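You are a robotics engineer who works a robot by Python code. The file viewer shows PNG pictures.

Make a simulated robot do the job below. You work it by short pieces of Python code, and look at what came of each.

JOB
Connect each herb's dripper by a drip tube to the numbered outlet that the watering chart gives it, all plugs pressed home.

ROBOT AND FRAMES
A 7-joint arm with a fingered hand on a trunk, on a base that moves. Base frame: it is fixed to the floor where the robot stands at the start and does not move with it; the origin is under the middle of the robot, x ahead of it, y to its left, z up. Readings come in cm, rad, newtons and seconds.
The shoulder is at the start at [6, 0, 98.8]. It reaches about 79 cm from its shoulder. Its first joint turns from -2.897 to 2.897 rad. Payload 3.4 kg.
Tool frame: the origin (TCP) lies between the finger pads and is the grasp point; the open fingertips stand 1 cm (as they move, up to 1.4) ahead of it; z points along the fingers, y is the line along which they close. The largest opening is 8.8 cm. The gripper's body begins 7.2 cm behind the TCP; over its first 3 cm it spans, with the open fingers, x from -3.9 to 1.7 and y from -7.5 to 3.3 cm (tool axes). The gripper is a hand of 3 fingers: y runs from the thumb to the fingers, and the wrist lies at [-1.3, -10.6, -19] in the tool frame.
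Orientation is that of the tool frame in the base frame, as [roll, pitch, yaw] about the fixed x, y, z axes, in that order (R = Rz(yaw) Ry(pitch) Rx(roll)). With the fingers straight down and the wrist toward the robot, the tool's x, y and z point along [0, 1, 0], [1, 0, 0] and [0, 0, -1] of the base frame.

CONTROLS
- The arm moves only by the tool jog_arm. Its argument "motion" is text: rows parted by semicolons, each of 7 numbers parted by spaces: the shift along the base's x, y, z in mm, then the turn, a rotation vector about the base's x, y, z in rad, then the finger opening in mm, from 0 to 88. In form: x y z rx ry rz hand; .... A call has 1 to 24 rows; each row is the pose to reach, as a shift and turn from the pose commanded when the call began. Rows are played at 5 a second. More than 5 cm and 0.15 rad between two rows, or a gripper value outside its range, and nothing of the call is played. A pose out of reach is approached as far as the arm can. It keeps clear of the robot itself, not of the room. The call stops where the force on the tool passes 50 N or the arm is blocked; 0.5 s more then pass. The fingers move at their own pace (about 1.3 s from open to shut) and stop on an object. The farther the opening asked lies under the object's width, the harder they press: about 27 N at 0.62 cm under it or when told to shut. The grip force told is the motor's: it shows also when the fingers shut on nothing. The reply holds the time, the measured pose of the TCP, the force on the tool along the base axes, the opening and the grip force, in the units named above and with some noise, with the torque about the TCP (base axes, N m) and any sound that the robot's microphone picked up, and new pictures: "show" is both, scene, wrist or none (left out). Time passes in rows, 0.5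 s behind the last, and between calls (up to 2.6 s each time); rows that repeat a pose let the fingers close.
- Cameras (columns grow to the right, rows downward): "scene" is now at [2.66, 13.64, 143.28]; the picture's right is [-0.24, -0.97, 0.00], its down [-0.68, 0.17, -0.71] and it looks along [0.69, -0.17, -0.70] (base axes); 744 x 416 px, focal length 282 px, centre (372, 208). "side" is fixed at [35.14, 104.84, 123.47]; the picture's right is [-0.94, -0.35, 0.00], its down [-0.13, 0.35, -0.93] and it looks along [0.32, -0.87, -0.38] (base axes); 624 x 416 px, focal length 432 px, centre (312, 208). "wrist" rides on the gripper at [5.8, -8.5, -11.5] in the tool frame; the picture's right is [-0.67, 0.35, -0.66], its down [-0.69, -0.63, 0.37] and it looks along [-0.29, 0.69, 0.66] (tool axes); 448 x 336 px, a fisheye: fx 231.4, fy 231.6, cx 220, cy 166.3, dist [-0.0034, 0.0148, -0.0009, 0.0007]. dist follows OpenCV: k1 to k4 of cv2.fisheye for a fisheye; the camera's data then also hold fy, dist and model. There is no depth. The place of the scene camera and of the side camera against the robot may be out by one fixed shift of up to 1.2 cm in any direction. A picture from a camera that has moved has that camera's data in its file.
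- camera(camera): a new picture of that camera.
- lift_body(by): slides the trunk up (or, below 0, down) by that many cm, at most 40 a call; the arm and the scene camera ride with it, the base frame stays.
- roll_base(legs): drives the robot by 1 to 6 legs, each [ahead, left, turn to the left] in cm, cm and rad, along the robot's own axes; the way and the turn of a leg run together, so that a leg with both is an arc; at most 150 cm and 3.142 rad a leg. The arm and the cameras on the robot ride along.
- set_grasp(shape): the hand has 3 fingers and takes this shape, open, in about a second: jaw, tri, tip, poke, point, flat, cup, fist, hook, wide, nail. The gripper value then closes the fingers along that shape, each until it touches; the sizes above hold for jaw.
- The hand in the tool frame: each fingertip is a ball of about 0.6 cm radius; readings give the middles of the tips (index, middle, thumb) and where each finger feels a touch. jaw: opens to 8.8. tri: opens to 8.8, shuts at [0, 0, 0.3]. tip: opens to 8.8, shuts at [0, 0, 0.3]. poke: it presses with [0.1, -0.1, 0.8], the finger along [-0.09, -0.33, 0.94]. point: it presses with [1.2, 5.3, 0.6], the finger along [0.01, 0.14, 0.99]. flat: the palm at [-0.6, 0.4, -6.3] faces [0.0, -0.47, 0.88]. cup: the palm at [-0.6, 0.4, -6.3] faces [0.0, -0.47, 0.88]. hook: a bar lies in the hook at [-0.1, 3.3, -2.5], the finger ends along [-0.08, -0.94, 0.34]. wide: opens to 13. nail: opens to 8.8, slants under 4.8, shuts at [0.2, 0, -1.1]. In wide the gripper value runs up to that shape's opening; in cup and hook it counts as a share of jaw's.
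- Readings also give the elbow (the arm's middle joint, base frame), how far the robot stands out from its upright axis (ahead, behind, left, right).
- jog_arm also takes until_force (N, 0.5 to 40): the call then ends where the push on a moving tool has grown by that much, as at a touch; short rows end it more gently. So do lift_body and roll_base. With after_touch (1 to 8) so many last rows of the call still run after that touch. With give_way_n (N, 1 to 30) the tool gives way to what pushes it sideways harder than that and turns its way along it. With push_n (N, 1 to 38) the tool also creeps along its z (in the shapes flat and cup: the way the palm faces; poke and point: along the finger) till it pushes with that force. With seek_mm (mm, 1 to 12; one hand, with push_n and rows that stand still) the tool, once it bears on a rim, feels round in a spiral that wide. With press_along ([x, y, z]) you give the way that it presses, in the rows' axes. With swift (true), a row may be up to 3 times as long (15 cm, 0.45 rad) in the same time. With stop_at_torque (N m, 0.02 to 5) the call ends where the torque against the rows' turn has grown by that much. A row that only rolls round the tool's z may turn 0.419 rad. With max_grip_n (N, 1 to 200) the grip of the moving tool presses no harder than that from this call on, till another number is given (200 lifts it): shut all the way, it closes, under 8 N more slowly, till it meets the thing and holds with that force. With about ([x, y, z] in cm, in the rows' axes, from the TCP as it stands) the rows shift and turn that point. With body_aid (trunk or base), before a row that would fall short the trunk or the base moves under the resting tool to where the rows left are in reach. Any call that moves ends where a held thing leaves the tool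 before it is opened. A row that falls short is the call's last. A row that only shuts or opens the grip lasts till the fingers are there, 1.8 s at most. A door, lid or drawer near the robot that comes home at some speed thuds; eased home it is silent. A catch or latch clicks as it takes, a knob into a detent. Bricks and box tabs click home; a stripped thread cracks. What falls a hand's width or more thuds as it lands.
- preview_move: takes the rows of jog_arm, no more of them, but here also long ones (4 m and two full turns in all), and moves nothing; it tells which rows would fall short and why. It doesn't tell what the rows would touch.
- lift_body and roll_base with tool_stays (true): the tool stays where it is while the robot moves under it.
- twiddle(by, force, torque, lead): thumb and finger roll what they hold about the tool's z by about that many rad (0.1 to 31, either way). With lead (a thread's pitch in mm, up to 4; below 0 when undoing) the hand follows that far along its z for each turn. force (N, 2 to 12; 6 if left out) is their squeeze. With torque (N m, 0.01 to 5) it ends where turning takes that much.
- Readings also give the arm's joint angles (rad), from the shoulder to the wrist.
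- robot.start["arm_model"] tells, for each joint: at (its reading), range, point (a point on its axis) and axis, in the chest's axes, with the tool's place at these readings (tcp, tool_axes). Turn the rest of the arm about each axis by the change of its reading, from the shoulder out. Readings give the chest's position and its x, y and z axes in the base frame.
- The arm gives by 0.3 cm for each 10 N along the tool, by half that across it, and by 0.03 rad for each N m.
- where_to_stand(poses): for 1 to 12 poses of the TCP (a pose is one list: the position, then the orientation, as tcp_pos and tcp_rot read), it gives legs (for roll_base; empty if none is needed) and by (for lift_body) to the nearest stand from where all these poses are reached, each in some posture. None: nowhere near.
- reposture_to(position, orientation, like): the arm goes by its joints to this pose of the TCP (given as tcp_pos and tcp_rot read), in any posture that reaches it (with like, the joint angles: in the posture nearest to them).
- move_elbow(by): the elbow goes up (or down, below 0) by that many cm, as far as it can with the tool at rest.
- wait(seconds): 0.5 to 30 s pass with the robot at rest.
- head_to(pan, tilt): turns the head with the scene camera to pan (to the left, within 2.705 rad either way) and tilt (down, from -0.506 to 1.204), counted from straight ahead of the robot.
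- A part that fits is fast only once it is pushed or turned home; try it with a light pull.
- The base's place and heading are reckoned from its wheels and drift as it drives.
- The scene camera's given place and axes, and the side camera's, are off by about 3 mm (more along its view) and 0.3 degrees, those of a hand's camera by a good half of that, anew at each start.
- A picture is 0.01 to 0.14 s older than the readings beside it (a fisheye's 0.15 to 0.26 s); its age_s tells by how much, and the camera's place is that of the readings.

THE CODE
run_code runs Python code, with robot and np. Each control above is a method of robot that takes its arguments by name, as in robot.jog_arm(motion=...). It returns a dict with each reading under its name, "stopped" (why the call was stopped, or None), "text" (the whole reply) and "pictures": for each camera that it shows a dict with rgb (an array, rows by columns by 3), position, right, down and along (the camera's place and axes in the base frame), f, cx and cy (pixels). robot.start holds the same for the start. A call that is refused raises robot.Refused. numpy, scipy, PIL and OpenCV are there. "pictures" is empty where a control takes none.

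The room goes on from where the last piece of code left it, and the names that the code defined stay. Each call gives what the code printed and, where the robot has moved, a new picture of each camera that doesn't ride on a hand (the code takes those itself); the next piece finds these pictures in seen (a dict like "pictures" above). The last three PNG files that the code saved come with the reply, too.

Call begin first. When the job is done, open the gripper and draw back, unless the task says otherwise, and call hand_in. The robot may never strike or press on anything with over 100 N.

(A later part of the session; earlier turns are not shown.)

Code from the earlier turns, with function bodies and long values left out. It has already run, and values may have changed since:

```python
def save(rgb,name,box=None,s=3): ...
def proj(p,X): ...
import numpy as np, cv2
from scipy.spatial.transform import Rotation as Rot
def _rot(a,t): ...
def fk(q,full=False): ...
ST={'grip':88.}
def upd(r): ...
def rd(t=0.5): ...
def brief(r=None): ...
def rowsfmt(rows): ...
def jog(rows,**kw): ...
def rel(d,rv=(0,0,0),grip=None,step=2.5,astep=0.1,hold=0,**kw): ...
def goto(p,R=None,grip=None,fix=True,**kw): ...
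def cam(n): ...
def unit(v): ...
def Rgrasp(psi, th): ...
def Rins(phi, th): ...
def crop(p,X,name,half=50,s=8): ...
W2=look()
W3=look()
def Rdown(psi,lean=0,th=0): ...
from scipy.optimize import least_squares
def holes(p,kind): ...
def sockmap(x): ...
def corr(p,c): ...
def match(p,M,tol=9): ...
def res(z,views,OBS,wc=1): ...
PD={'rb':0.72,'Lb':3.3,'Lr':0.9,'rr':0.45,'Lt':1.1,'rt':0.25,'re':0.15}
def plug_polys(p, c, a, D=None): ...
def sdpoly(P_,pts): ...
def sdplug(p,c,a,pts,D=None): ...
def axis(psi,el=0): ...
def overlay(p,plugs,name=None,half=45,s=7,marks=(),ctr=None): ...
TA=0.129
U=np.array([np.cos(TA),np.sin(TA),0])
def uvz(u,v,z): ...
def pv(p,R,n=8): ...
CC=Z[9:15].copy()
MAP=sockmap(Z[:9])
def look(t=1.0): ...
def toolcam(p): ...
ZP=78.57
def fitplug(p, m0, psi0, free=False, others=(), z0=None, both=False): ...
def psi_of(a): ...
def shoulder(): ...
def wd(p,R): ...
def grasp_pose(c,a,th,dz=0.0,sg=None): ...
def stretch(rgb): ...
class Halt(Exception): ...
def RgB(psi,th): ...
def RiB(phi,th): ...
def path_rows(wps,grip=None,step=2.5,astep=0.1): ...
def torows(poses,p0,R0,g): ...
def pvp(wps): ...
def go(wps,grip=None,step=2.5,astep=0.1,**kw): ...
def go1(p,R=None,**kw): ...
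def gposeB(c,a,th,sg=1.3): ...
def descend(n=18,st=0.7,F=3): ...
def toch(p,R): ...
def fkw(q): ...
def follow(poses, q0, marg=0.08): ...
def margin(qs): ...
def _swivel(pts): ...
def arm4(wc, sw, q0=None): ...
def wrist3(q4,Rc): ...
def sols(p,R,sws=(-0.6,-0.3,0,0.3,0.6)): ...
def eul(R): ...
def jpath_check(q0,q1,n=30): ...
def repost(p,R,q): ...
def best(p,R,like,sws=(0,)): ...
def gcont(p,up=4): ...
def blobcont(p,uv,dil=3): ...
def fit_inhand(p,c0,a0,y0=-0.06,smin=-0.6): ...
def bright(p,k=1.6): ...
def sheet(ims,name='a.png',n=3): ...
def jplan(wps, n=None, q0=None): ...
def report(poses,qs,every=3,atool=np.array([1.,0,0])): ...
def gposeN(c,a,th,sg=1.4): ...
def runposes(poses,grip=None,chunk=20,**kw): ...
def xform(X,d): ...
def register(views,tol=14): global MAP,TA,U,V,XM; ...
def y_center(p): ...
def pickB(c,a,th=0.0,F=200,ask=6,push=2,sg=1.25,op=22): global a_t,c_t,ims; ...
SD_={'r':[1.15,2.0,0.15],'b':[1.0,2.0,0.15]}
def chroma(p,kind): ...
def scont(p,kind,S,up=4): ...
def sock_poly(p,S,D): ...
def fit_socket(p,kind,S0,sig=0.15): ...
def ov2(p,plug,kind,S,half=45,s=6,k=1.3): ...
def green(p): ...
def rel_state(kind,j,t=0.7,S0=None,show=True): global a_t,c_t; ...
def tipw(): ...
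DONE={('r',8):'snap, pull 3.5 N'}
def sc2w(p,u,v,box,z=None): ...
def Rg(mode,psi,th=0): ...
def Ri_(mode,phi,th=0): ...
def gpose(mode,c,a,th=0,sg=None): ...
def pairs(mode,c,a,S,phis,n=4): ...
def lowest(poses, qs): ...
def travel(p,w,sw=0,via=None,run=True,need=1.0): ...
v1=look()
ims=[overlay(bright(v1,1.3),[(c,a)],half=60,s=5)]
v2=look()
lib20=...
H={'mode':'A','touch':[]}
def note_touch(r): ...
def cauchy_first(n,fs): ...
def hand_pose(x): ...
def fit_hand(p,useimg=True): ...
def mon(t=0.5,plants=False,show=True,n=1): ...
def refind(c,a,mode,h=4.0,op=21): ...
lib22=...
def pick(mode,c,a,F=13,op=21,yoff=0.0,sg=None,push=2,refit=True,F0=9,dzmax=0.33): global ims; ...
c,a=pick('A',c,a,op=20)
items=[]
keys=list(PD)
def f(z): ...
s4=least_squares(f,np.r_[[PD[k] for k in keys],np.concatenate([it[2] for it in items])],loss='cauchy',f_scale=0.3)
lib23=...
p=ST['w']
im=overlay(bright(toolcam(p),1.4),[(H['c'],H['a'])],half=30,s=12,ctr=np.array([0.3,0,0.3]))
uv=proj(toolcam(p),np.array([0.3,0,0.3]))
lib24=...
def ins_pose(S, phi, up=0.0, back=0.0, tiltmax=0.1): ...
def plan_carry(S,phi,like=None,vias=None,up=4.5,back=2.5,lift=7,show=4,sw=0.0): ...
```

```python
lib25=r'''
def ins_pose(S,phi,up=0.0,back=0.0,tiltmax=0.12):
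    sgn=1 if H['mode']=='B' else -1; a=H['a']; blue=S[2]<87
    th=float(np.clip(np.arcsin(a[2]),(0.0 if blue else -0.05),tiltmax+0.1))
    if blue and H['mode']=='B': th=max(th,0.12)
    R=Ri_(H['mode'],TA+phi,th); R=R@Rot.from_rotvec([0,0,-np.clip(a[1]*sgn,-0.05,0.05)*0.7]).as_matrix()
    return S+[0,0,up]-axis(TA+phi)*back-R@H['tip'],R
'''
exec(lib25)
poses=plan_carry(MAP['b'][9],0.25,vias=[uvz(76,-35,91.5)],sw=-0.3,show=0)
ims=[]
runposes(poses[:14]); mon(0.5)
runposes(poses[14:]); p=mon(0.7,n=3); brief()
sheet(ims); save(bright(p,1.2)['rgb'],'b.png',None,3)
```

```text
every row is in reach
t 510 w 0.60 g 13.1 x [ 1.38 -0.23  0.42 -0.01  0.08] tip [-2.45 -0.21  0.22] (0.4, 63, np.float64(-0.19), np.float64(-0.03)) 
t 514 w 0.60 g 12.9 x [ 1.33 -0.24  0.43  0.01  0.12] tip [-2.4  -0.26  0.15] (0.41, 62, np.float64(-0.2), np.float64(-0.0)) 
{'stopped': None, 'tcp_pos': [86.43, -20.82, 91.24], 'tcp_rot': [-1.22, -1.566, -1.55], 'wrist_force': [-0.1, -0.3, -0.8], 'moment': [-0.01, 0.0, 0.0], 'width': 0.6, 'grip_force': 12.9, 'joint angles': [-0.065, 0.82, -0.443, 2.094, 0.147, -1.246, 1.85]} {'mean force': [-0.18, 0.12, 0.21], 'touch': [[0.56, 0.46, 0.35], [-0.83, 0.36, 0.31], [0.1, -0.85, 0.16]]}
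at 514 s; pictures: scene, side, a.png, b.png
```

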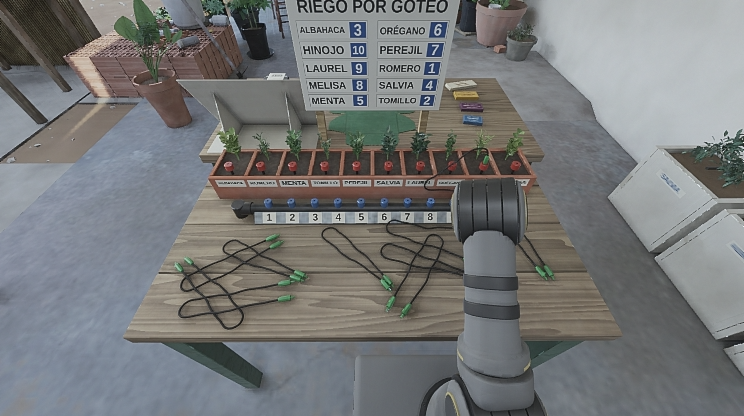

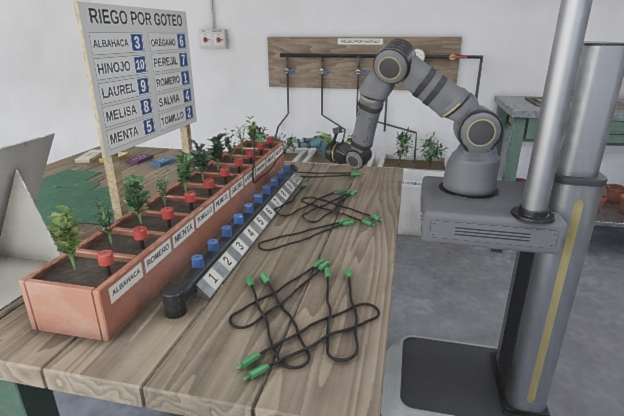

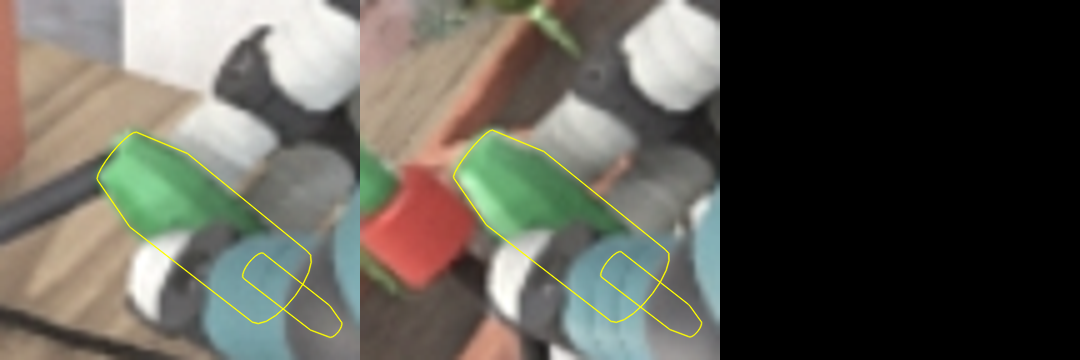

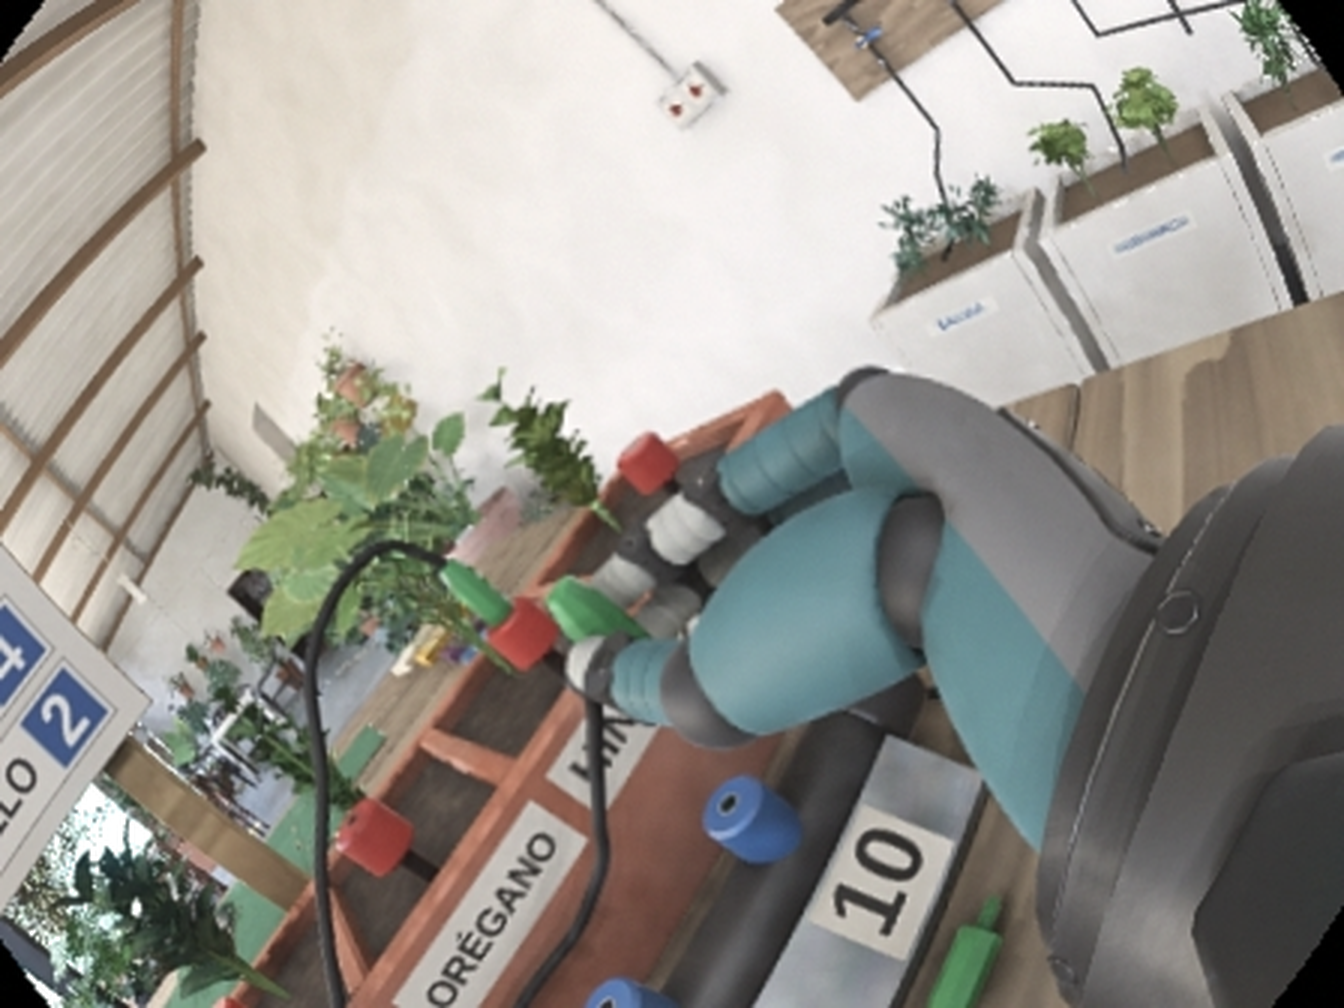

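```python
lib26=r'''
def sock_offset(p,kind,j,verbose=True):
    # shift of the socket map as seen in this picture, near socket j
    obs=[(k,i,u,v) for k,i,u,v in match(p,MAP,7) if np.linalg.norm(MAP[k][i]-p['position'])<26 and (k,i) not in DONE]
    sil=[]
    for k in 'br':
        for i in range(10):
            S=MAP[k][i]; uv=proj(p,S-[0,0,1])
            if np.linalg.norm(S-p['position'])<24 and 12<uv[0]<436 and 12<uv[1]<324:
                cs=scont(p,k,S)
                if len(cs)>40:
                    dd=sdpoly(sock_poly(p,S,SD_[k]),cs); cs=cs[np.abs(dd)<5]
                    if len(cs)>30: sil.append((k,i,cs[::2]))
    def f(d):
        a=[(proj(p,MAP[k][i]+d)-[u,v])*3 for k,i,u,v in obs]; b=[sdpoly(sock_poly(p,MAP[k][i]+d,SD_[k]),cs)*0.5 for k,i,cs in sil]
        return np.concatenate(a+b+[d/0.12])
    d=np.zeros(3); n=len(f(d))-3
    if n>0:
        for fs in (3,1,0.4): s=least_squares(f,d,loss=cauchy_first(n,fs)); d=s.x
    if verbose: print('   offset',d,'holes',[k+str(i) for k,i,_,_ in obs],'outlines',[k+str(i) for k,i,_ in sil],round(float(np.median(np.abs(s.fun))),2) if n>0 else '')
    return d
def tipw(): return ST['p']+ST['R']@H['tip']
def snapimg(p,kind,S,half=50,s=5,k=1.3): return ov2(p,(p['tp']+p['tR']@H['c'],p['tR']@H['a']),kind,S,half=half,s=s,k=k)
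'''
exec(lib26)
ims=[]
d=sock_offset(p,'b',9); S=MAP['b'][9]+d
tp,R=ins_pose(S,0.25,2.5); tp2,_=ins_pose(S,0.25,0.7)
r=go([(tp,R),(tp2,R)],step=1.2); p=mon(0.7,n=2); d=sock_offset(p,'b',9); S=MAP['b'][9]+d; print('tip-S',tipw()-S)
ims=[snapimg(p,'b',S,half=60)]; sheet(ims,n=1); save(bright(p,1.2)['rgb'],'b.png',None,3); crop(cam('side'),S,'c.png',50,10)
```

```text
offset [-0.04  0.14 -0.08] holes ['b9'] outlines ['b9'] 0.18
t 517 w 0.60 g 13.1 x [ 1.35 -0.23  0.41  0.03  0.15] tip [-2.4  -0.29  0.04] (0.52, 60, np.float64(-0.2), np.float64(0.03)) 
   offset [-0.06  0.04 -0.01] holes [] outlines ['b9', 'r7'] 0.31
tip-S [-0.13  0.02  0.64]
at 517 s; pictures: scene, side, a.png, b.png, c.png
```

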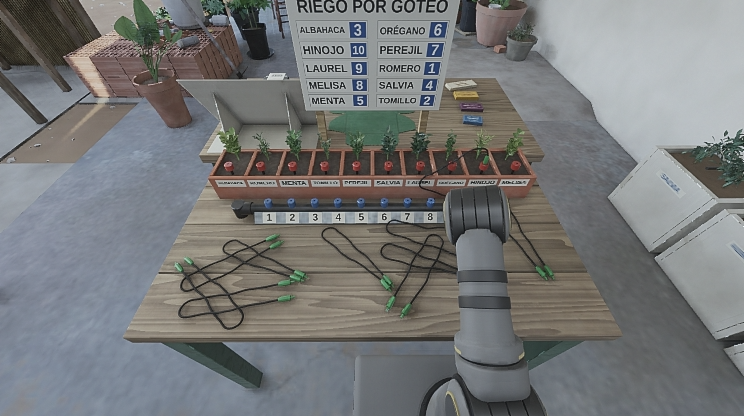

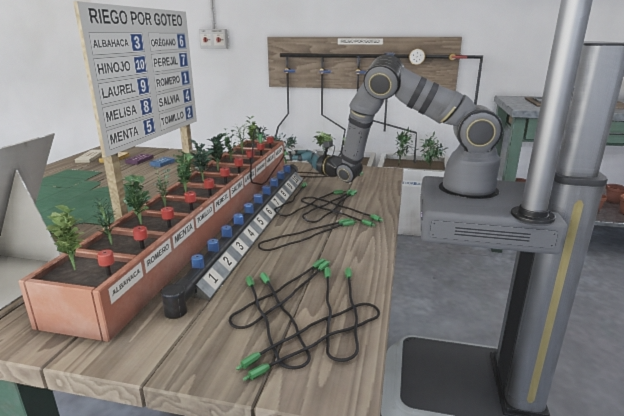

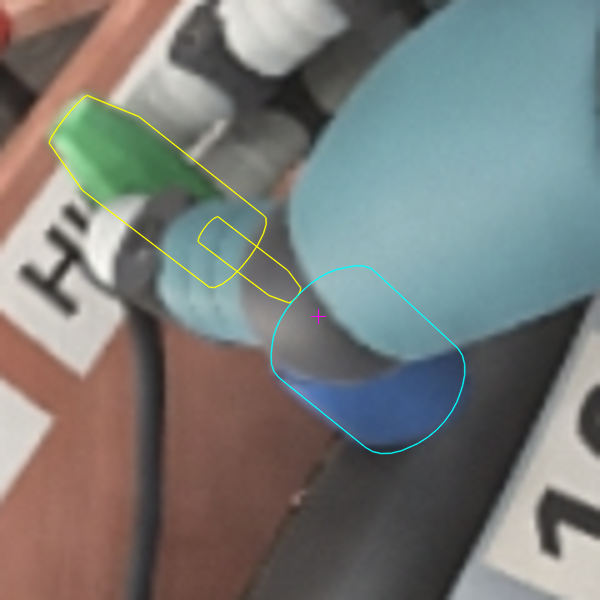

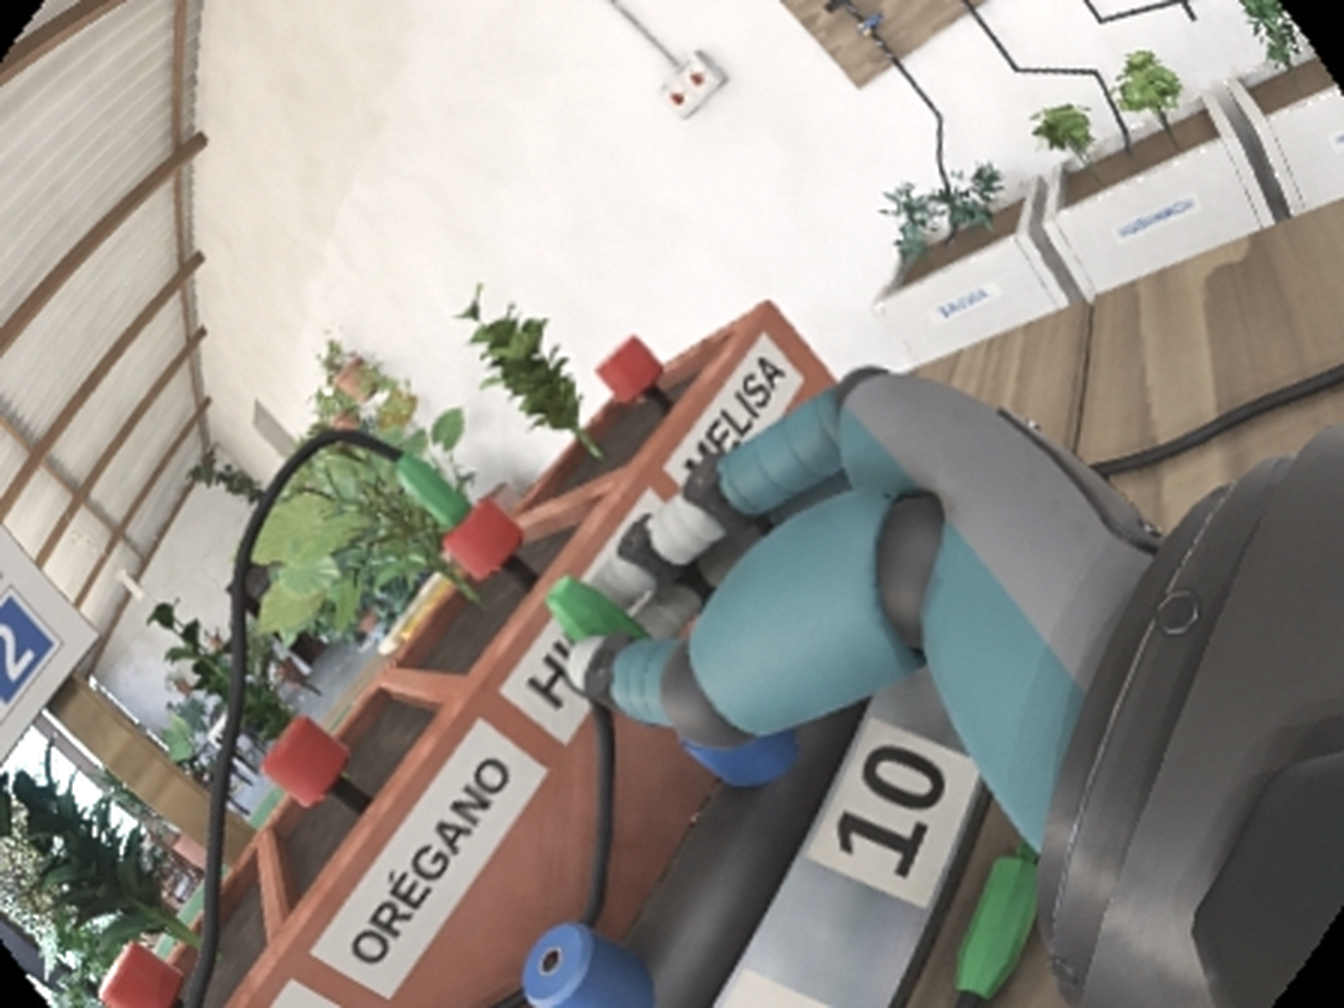

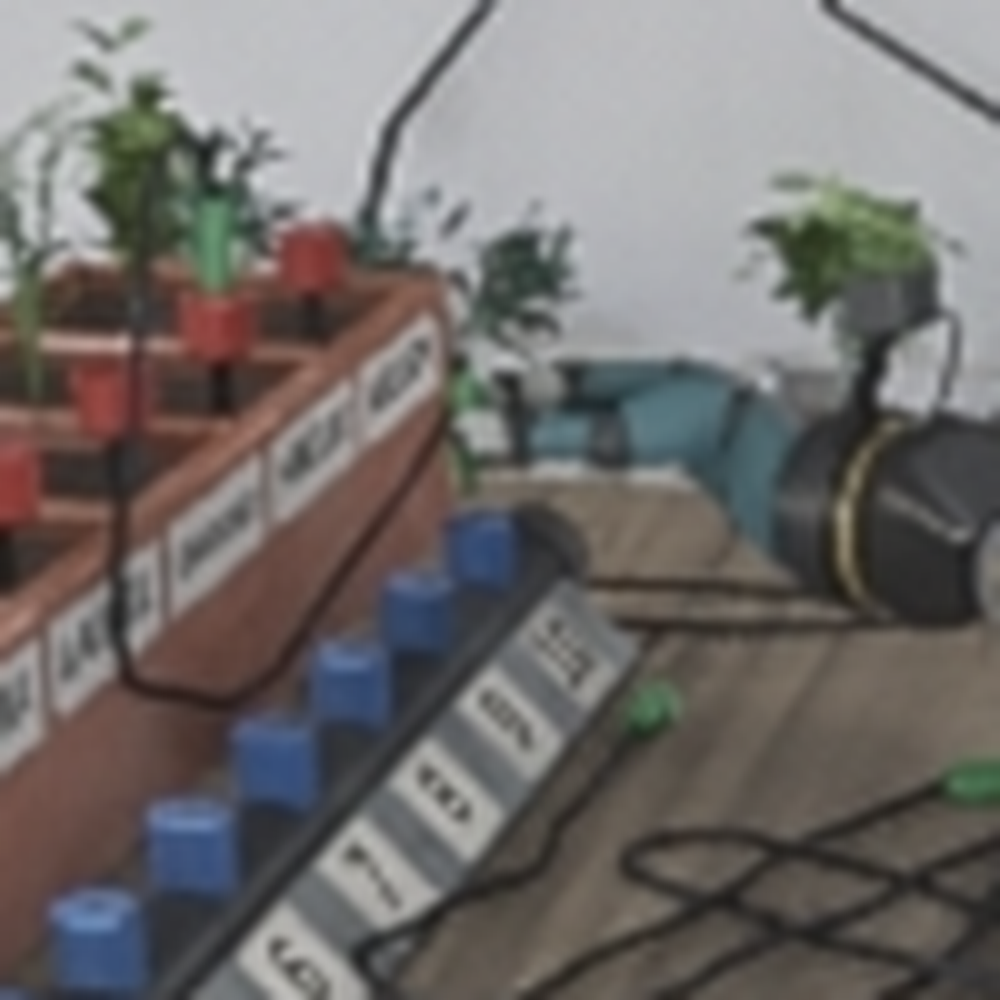

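```python
lib23b=lib23.replace("sd=sdplug(tc,c,a,cs)*0.6 if n else []","sd=(sdplug(tc,c,a,cs)+x[5])*1.5 if n else []").replace("(x[2]-0.32)/0.07,(x[4]-xp[4])/0.12,(x[0]-xp[0])/0.15]","(x[2]-0.38)/0.15,(x[4]-xp[4])/0.15,(x[0]-xp[0])/0.15,x[5]/0.25]").replace("x=H['x'].copy();","x=np.r_[H['x'][:5],0];").replace("[2,0.7,0.35]","[4,1.5,0.7]").replace("/0.6,2)","/1.5,2)")
exec(lib23b)
def showfit(p,name=None):
    tc=toolcam(p); ctr=np.array([0.3,0,0.3]); im=overlay(bright(tc,1.3),[(H['c'],H['a'])],half=26,s=12,ctr=ctr); uv=proj(tc,ctr)
    for q_ in H['cs']: cv2.circle(im,tuple(((q_-[int(uv[0])-26,int(uv[1])-26]+.5)*12).astype(int)),2,(255,0,0),-1)
    return im
for k in range(2): print(fit_hand(p),H['tip'],H['q'])
print('tip-S',tipw()-S); sheet([showfit(p)],n=1)
```

```text
[ 1.36 -0.21  0.55  0.03  0.07  0.1 ] [-2.43 -0.29  0.38] (0.15, 62, np.float64(-0.2), np.float64(0.03))
[ 1.36 -0.21  0.55  0.03  0.06  0.09] [-2.44 -0.28  0.41] (0.14, 62, np.float64(-0.2), np.float64(0.03))
tip-S [0.22 0.14 0.59]
at 517 s; pictures: a.png
```

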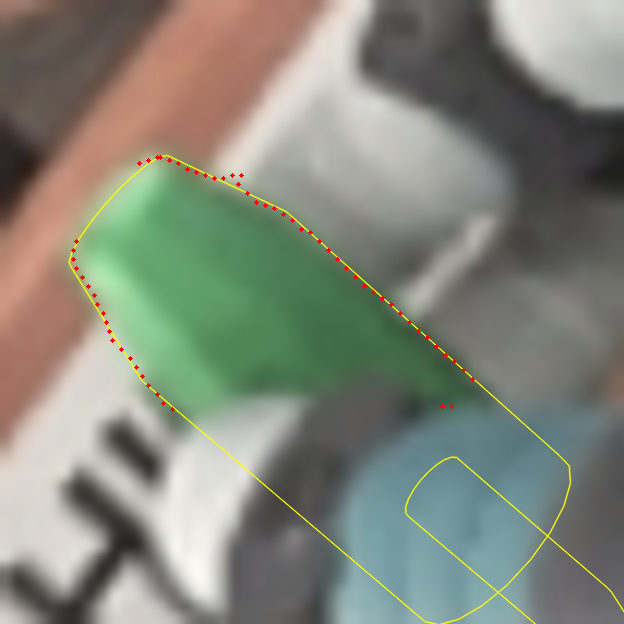

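```python
lib27=r'''
def probe(S,off=(0,0),F=3):
    d=S+np.r_[off,0]-tipw(); h=-d[2]
    rows=[[d[0]*10,d[1]*10,-max(0,h-0.3)*10,0,0,0,0]]*3
    z0=-max(0,h-0.3)*10; rows+=[[d[0]*10,d[1]*10,z0-0.8*(i+1),0,0,0,0] for i in range(int((min(h,0.3)+0.95)/0.08))]
    r=jog(rows,until_force=F); p=look(0.5); e=tipw()-S
    print('probe off',np.array(off),'-> tip-S',e,'F',ST['r']['mean force'],'w',ST['r']['width'],'stopped' if r['stopped'] else 'no touch',r.get('heard') or '',ST['r'].get('heard') or '')
    if r.get('heard')=='snap' or ST['r'].get('heard')=='snap': H['snap']=True
    return -e[2],p
def press(S,Fmax=13,n=7):
    for i in range(n):
        r=jog([[0,0,-1.0,0,0,0,0],[0,0,-2.0,0,0,0,0]],until_force=15); rr=rd(0.5)
        hd=[x for x in (r.get('heard'),rr.get('heard')) if x]
        print('  press',rr['mean force'],'depth %.2f'%(S-tipw())[2],rr['width'],hd,rr.get('touch'))
        if any('snap' in x for x in hd): H['snap']=True
        if H.get('snap') or rr['mean force'][2]>Fmax or not rr.get('touch'): break
    return H.get('snap',False)
def pulltest(n=9,F=2.5):
    fz=ST['r']['mean force'][2]
    if fz>3: r=jog([[0,0,(fz-2)*0.6,0,0,0,0]]*2)
    for i in range(n):
        r=jog([[0,0,1.2,0,0,0,0]]); rr=rd(0.5); fz=rr['mean force'][2]
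        if r.get('heard') or rr.get('heard'): print('heard',r.get('heard'),rr.get('heard'))
        if fz<-F or not rr.get('touch'): break
    print('pull',fz,'steps',i+1); 
    if fz<-1: jog([[0,0,max(-2.5,fz*0.6),0,0,0,0]])
    return fz
def release(back=4.0,up=3.0,op=24):
    r=jog([[0,0,0,0,0,0,op]]*3); h=unit(ST['R'][:,2]*[1,1,0])
    r=rel(-h*2.5+[0,0,0.4],step=0.8); r=rel(-h*(back-2.5)+[0,0,up],step=1.5); return look(0.7)
def checkhome(p,kind,j):
    S=MAP[kind][j]+sock_offset(p,kind,j,False); S,e,n=fit_socket(p,kind,S,0.08); cs=blobcont(p,proj(p,S+[0,0,1.5])); dn=np.array([0,0,-1.])
    dd=sdplug(p,S,dn,cs); u1=proj(p,S); d=proj(p,S+[0,0,1])-u1; cs=cs[(np.abs(dd)<5)&((cs-u1)@d/(d@d)>0.8)]
    g=None
    if len(cs)>15:
        s=least_squares(lambda x:np.r_[sdplug(p,S+x,dn,cs),x[:2]/0.04],np.zeros(3),loss=cauchy_first(len(cs),0.5)); g=s.x[2]
    print('gap of',kind,j,'=',None if g is None else round(g,2)); return ov2(p,(S,dn),kind,S,half=50,s=6,k=1.3)
'''
exec(lib27)
H['snap']=False
dep,p=probe(S,-U[:2]*0.04)
ims=[snapimg(p,'b',S,half=60)]
if dep>0.35: print(press(S)); p=look(0.5); ims.append(snapimg(p,'b',S,half=60))
sheet(ims,n=2); crop(cam('side'),S,'c.png',35,12)
```

```text
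probe off [-0.04 -0.  ] -> tip-S [ 0.    0.15 -0.59] F [0.82, -1.28, 2.09] w 0.7 stopped  
  press [-0.77, -1.28, 5.35] depth 0.61 0.54 [] [[0.42, 0.25, 0.28], [-0.93, 0.44, 0.39], [0.01, -0.91, 0.14]]
  press [-0.83, -1.57, 7.02] depth 0.63 0.55 [] [[0.44, 0.24, 0.33], [-0.85, 0.3, 0.32], [0.05, -0.86, 0.18]]
  press [0.32, -2.41, 11.08] depth 0.79 0.57 [] [[0.42, 0.28, 0.32], [-0.9, 0.37, 0.3], [0.06, -0.92, 0.16]]
  press [0.94, -2.03, 11.78] depth 0.85 0.57 [] [[0.36, 0.34, 0.34], [-0.92, 0.28, 0.26], [0.07, -0.89, 0.21]]
  press [-0.35, -2.07, 11.22] depth 1.18 0.61 [] [[0.42, 0.25, 0.3], [-0.85, 0.38, 0.3], [-0.06, -0.9, 0.15]]
  press [-0.43, -3.04, 13.27] depth 1.19 0.62 [] [[0.4, 0.28, 0.22], [-1.03, 0.44, 0.28], [-0.07, -0.9, 0.26]]
False
at 530 s; pictures: scene, side, a.png, c.png
```

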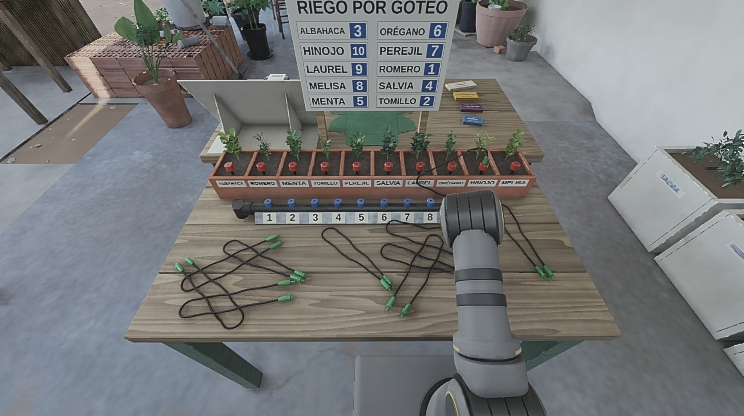

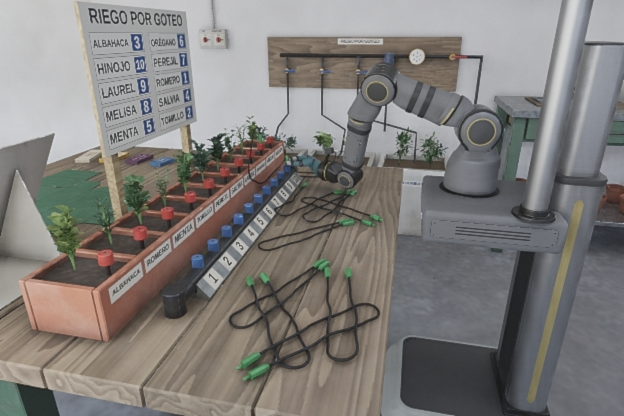

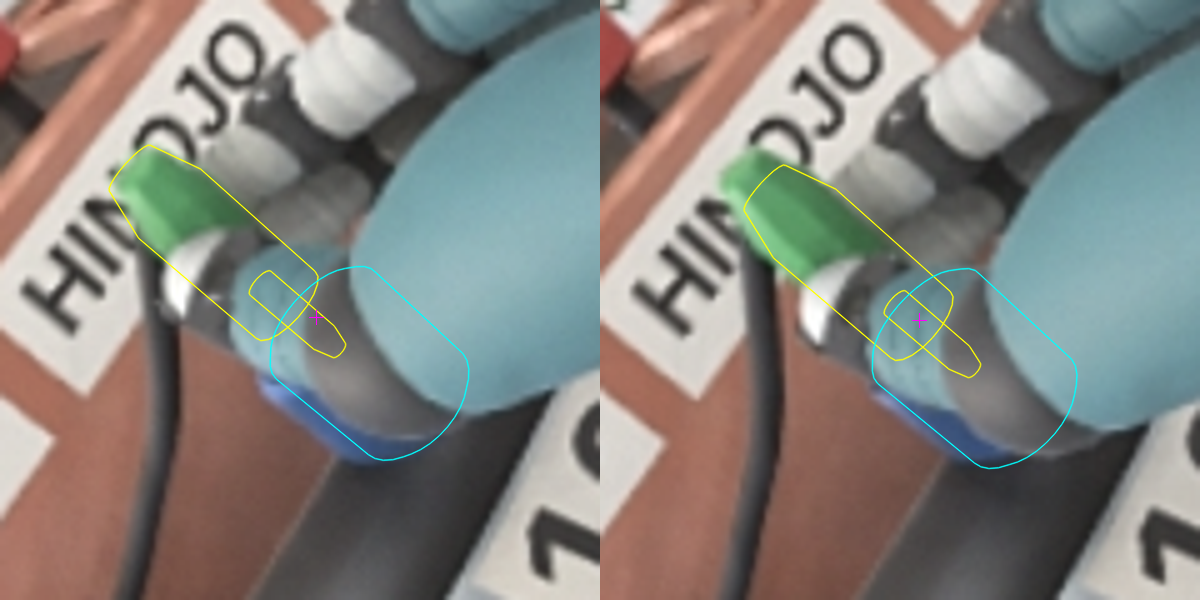

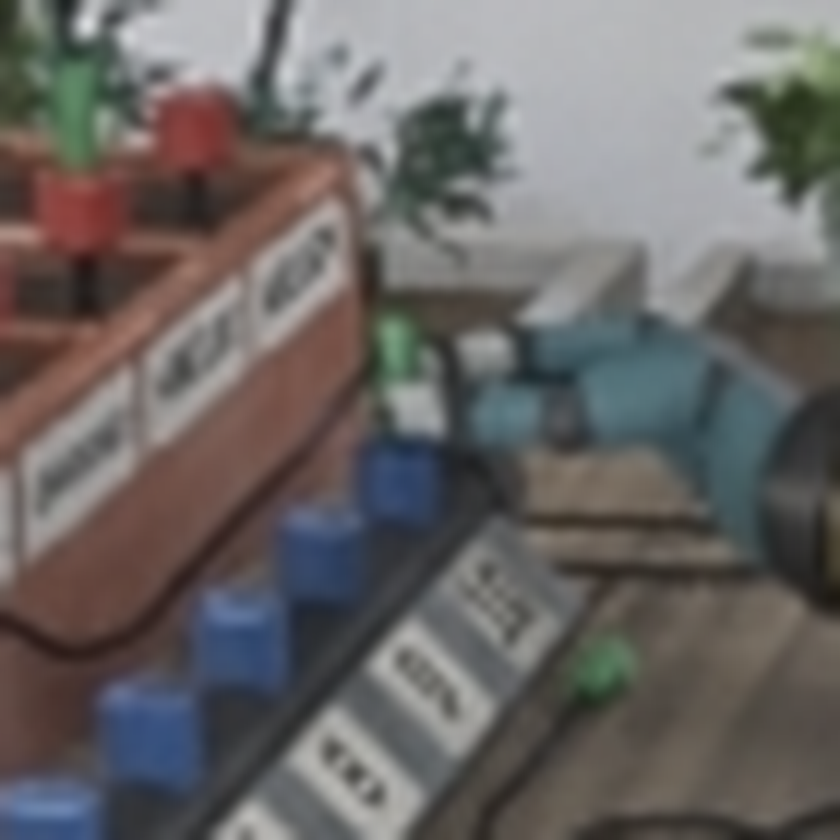

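```python
r=jog([[0,0,3,0,0,0,0],[0,0,6.5,0,0,0,0],[0,0,6.5,0,0,0,0]]); rr=rd(0.5); print(rr['mean force'],r.get('heard'),rr.get('heard'))
r=jog([[0,0,0,0,0,0,22]]*3); print(r.get('heard')); r=rel([0,0,1.2]-unit(ST['R'][:,2]*[1,1,0])*2.5,step=0.8); p=look()
d=sock_offset(p,'b',9); S=MAP['b'][9]+d
sheet([checkhome(p,'b',9)],n=1)
```

```text
[0.84, -1.8, 2.29] None None
None
   offset [-0.04  0.12 -0.04] holes [] outlines ['b8', 'b9'] 0.22
gap of b 9 = 0.36
at 535 s; pictures: scene, side, a.png
```

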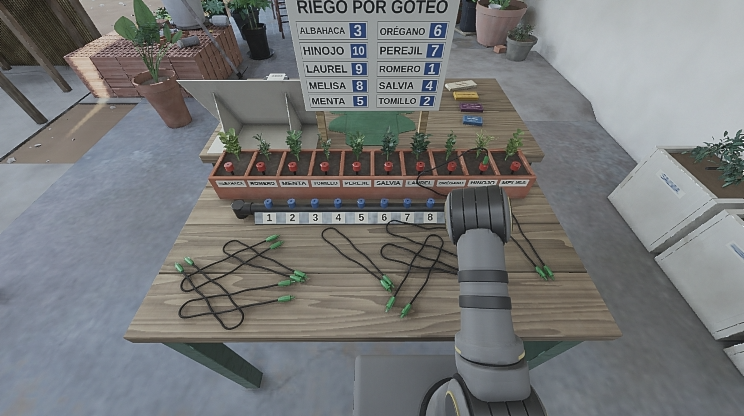

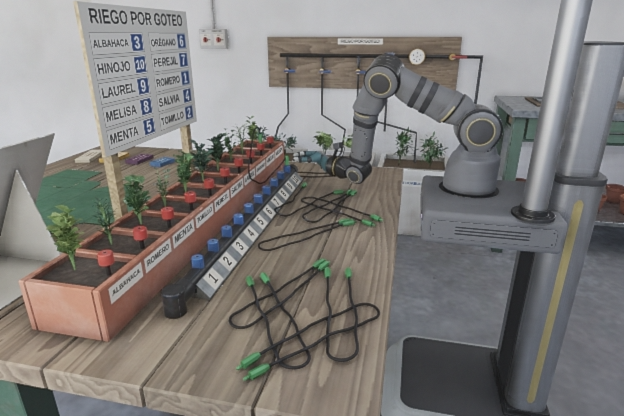

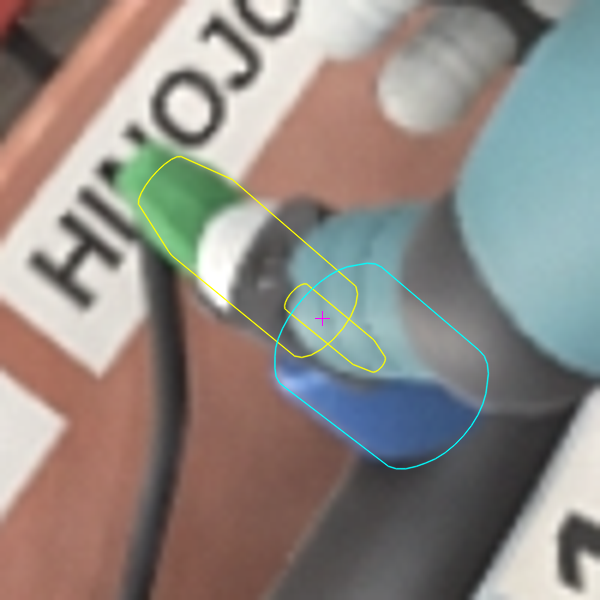

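```python
lib28=r'''
def null_side(k=0.03,n=3,tol=0.7):
    for i in range(n):
        f=np.array(rd(0.7)['mean force']); 
        if np.hypot(*f[:2])<tol: break
        jog([[f[0]*k*10,f[1]*k*10,0,0,0,0,0]]*2)
    print('  side force',f)
def regrasp(S,gap,s=1.9,F=15,op=22):
    R=ST['R']; tp=S+[0,0,gap+s]-R@np.array([0,-0.15,0.22])
    r=go1(tp,R,step=0.8,grip=op); look(0.7); r=go1(tp,R); 
    r=jog([[0,0,0,0,0,0,0]]*4,max_grip_n=F); print('regrasp',r['width'],r.get('touch'),r.get('mean force'),r.get('heard') or '')
    H.update(touch=[],x=np.array([s,-0.15,0.22,0,0.0])); H['c'],H['a']=hand_pose(H['x']); H['tip']=H['c']+H['a']*PD['Lt']; null_side()
def press(S,Fmax=14,n=7):
    f=np.array(ST['r']['mean force'])
    for i in range(n):
        k=0.25 if np.hypot(*f[:2])>0.8 else 0
        r=jog([[f[0]*k,f[1]*k,-1.0,0,0,0,0],[f[0]*k,f[1]*k,-2.2,0,0,0,0]],until_force=15); rr=rd(0.5); f=np.array(rr['mean force'])
        hd=[x for x in (r.get('heard'),rr.get('heard')) if x]
        print('  press',f,'depth %.2f'%(S-tipw())[2],rr['width'],hd,'' if rr.get('touch') else 'NO TOUCH')
        if any('snap' in x for x in hd): H['snap']=True
        if H.get('snap') or f[2]>Fmax or not rr.get('touch') or (S-tipw())[2]>1.35: break
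    return H.get('snap',False)
'''
exec(lib28)
regrasp(S,0.38); print(press(S)); p=look(0.5); sheet([snapimg(p,'b',S,half=60)],n=1)
```

```text
regrasp 0.4 [[0.89, 0.32, 0.45], [-0.83, 0.48, 0.23], [0.05, -0.73, 0.38]] [-0.19, -0.13, 0.4] 
  side force [-0.43  0.36 -0.07]
  press [-0.37  0.7   1.97] depth 0.58 0.29 [] 
  press [-1.32  0.31  6.55] depth 0.69 0.29 [] 
  press [-0.74  0.13  8.64] depth 0.73 0.28 [] 
  press [-0.59  0.48 11.18] depth 0.88 0.28 [] 
  press [ 0.02 -1.13  7.9 ] depth 1.18 0.27 ['snap'] 
True
at 548 s; pictures: scene, side, a.png
```

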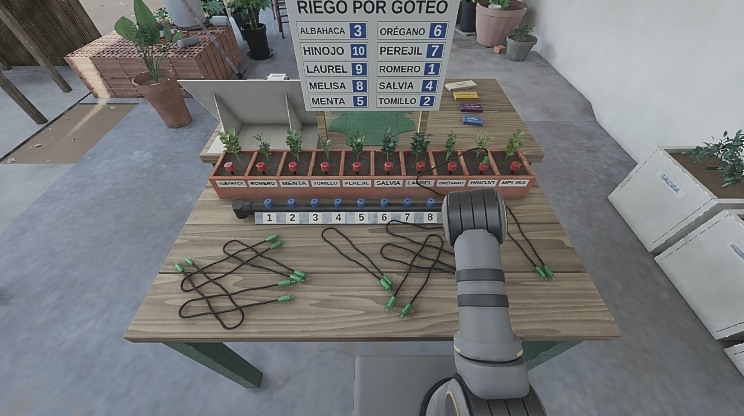

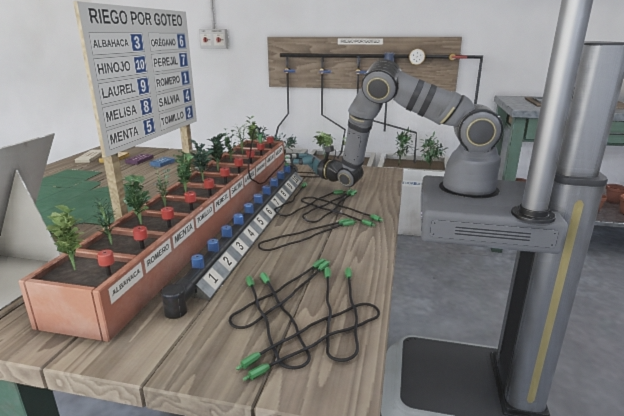

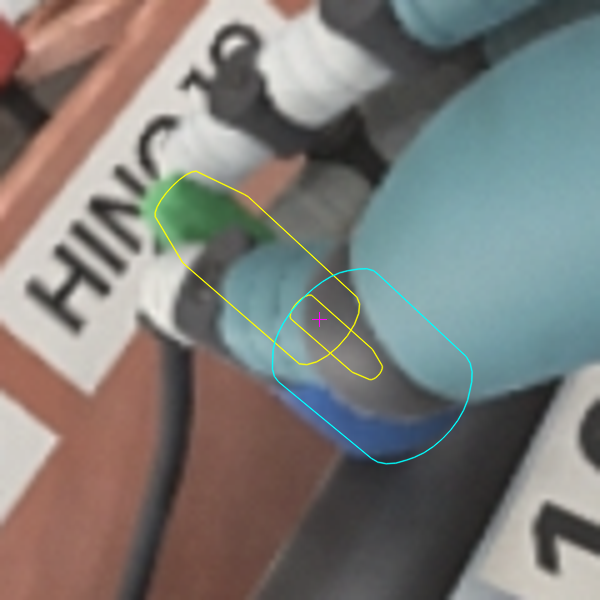

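```python
fz=pulltest(); p=release(back=6,up=3); sheet([checkhome(p,'b',9)],n=1); DONE[('b',9)]='snap, pull %.1f'%fz
r=rel([0,0,8]); look(0.5)
R=Rdown(-1.44,0.15); tp=uvz(74,-42,100); q=best(tp,R,ST['q'][4:]); print(ST['q'],q)
travel(tp,q[4:],0,via=uvz(76,-36,101)); p=look(); save(bright(p,1.2)['rgb'],'b.png',None,3)
SCp=cam('scene'); box=crop(SCp,[75,-10,80],'c.png',110,5); print(box)
```

```text
pull -2.53 steps 6
gap of b 9 = 0.01
[-0.1   0.52 -0.54  2.29  0.02 -1.18  1.82] [ 0.71  0.45  0.    1.35 -2.76 -0.99  2.27]
travel rows 28 clear 11.0 end [ 78.59 -32.62 100.  ]
(337, 133, 5)
at 571 s; pictures: scene, side, a.png, b.png, c.png
```

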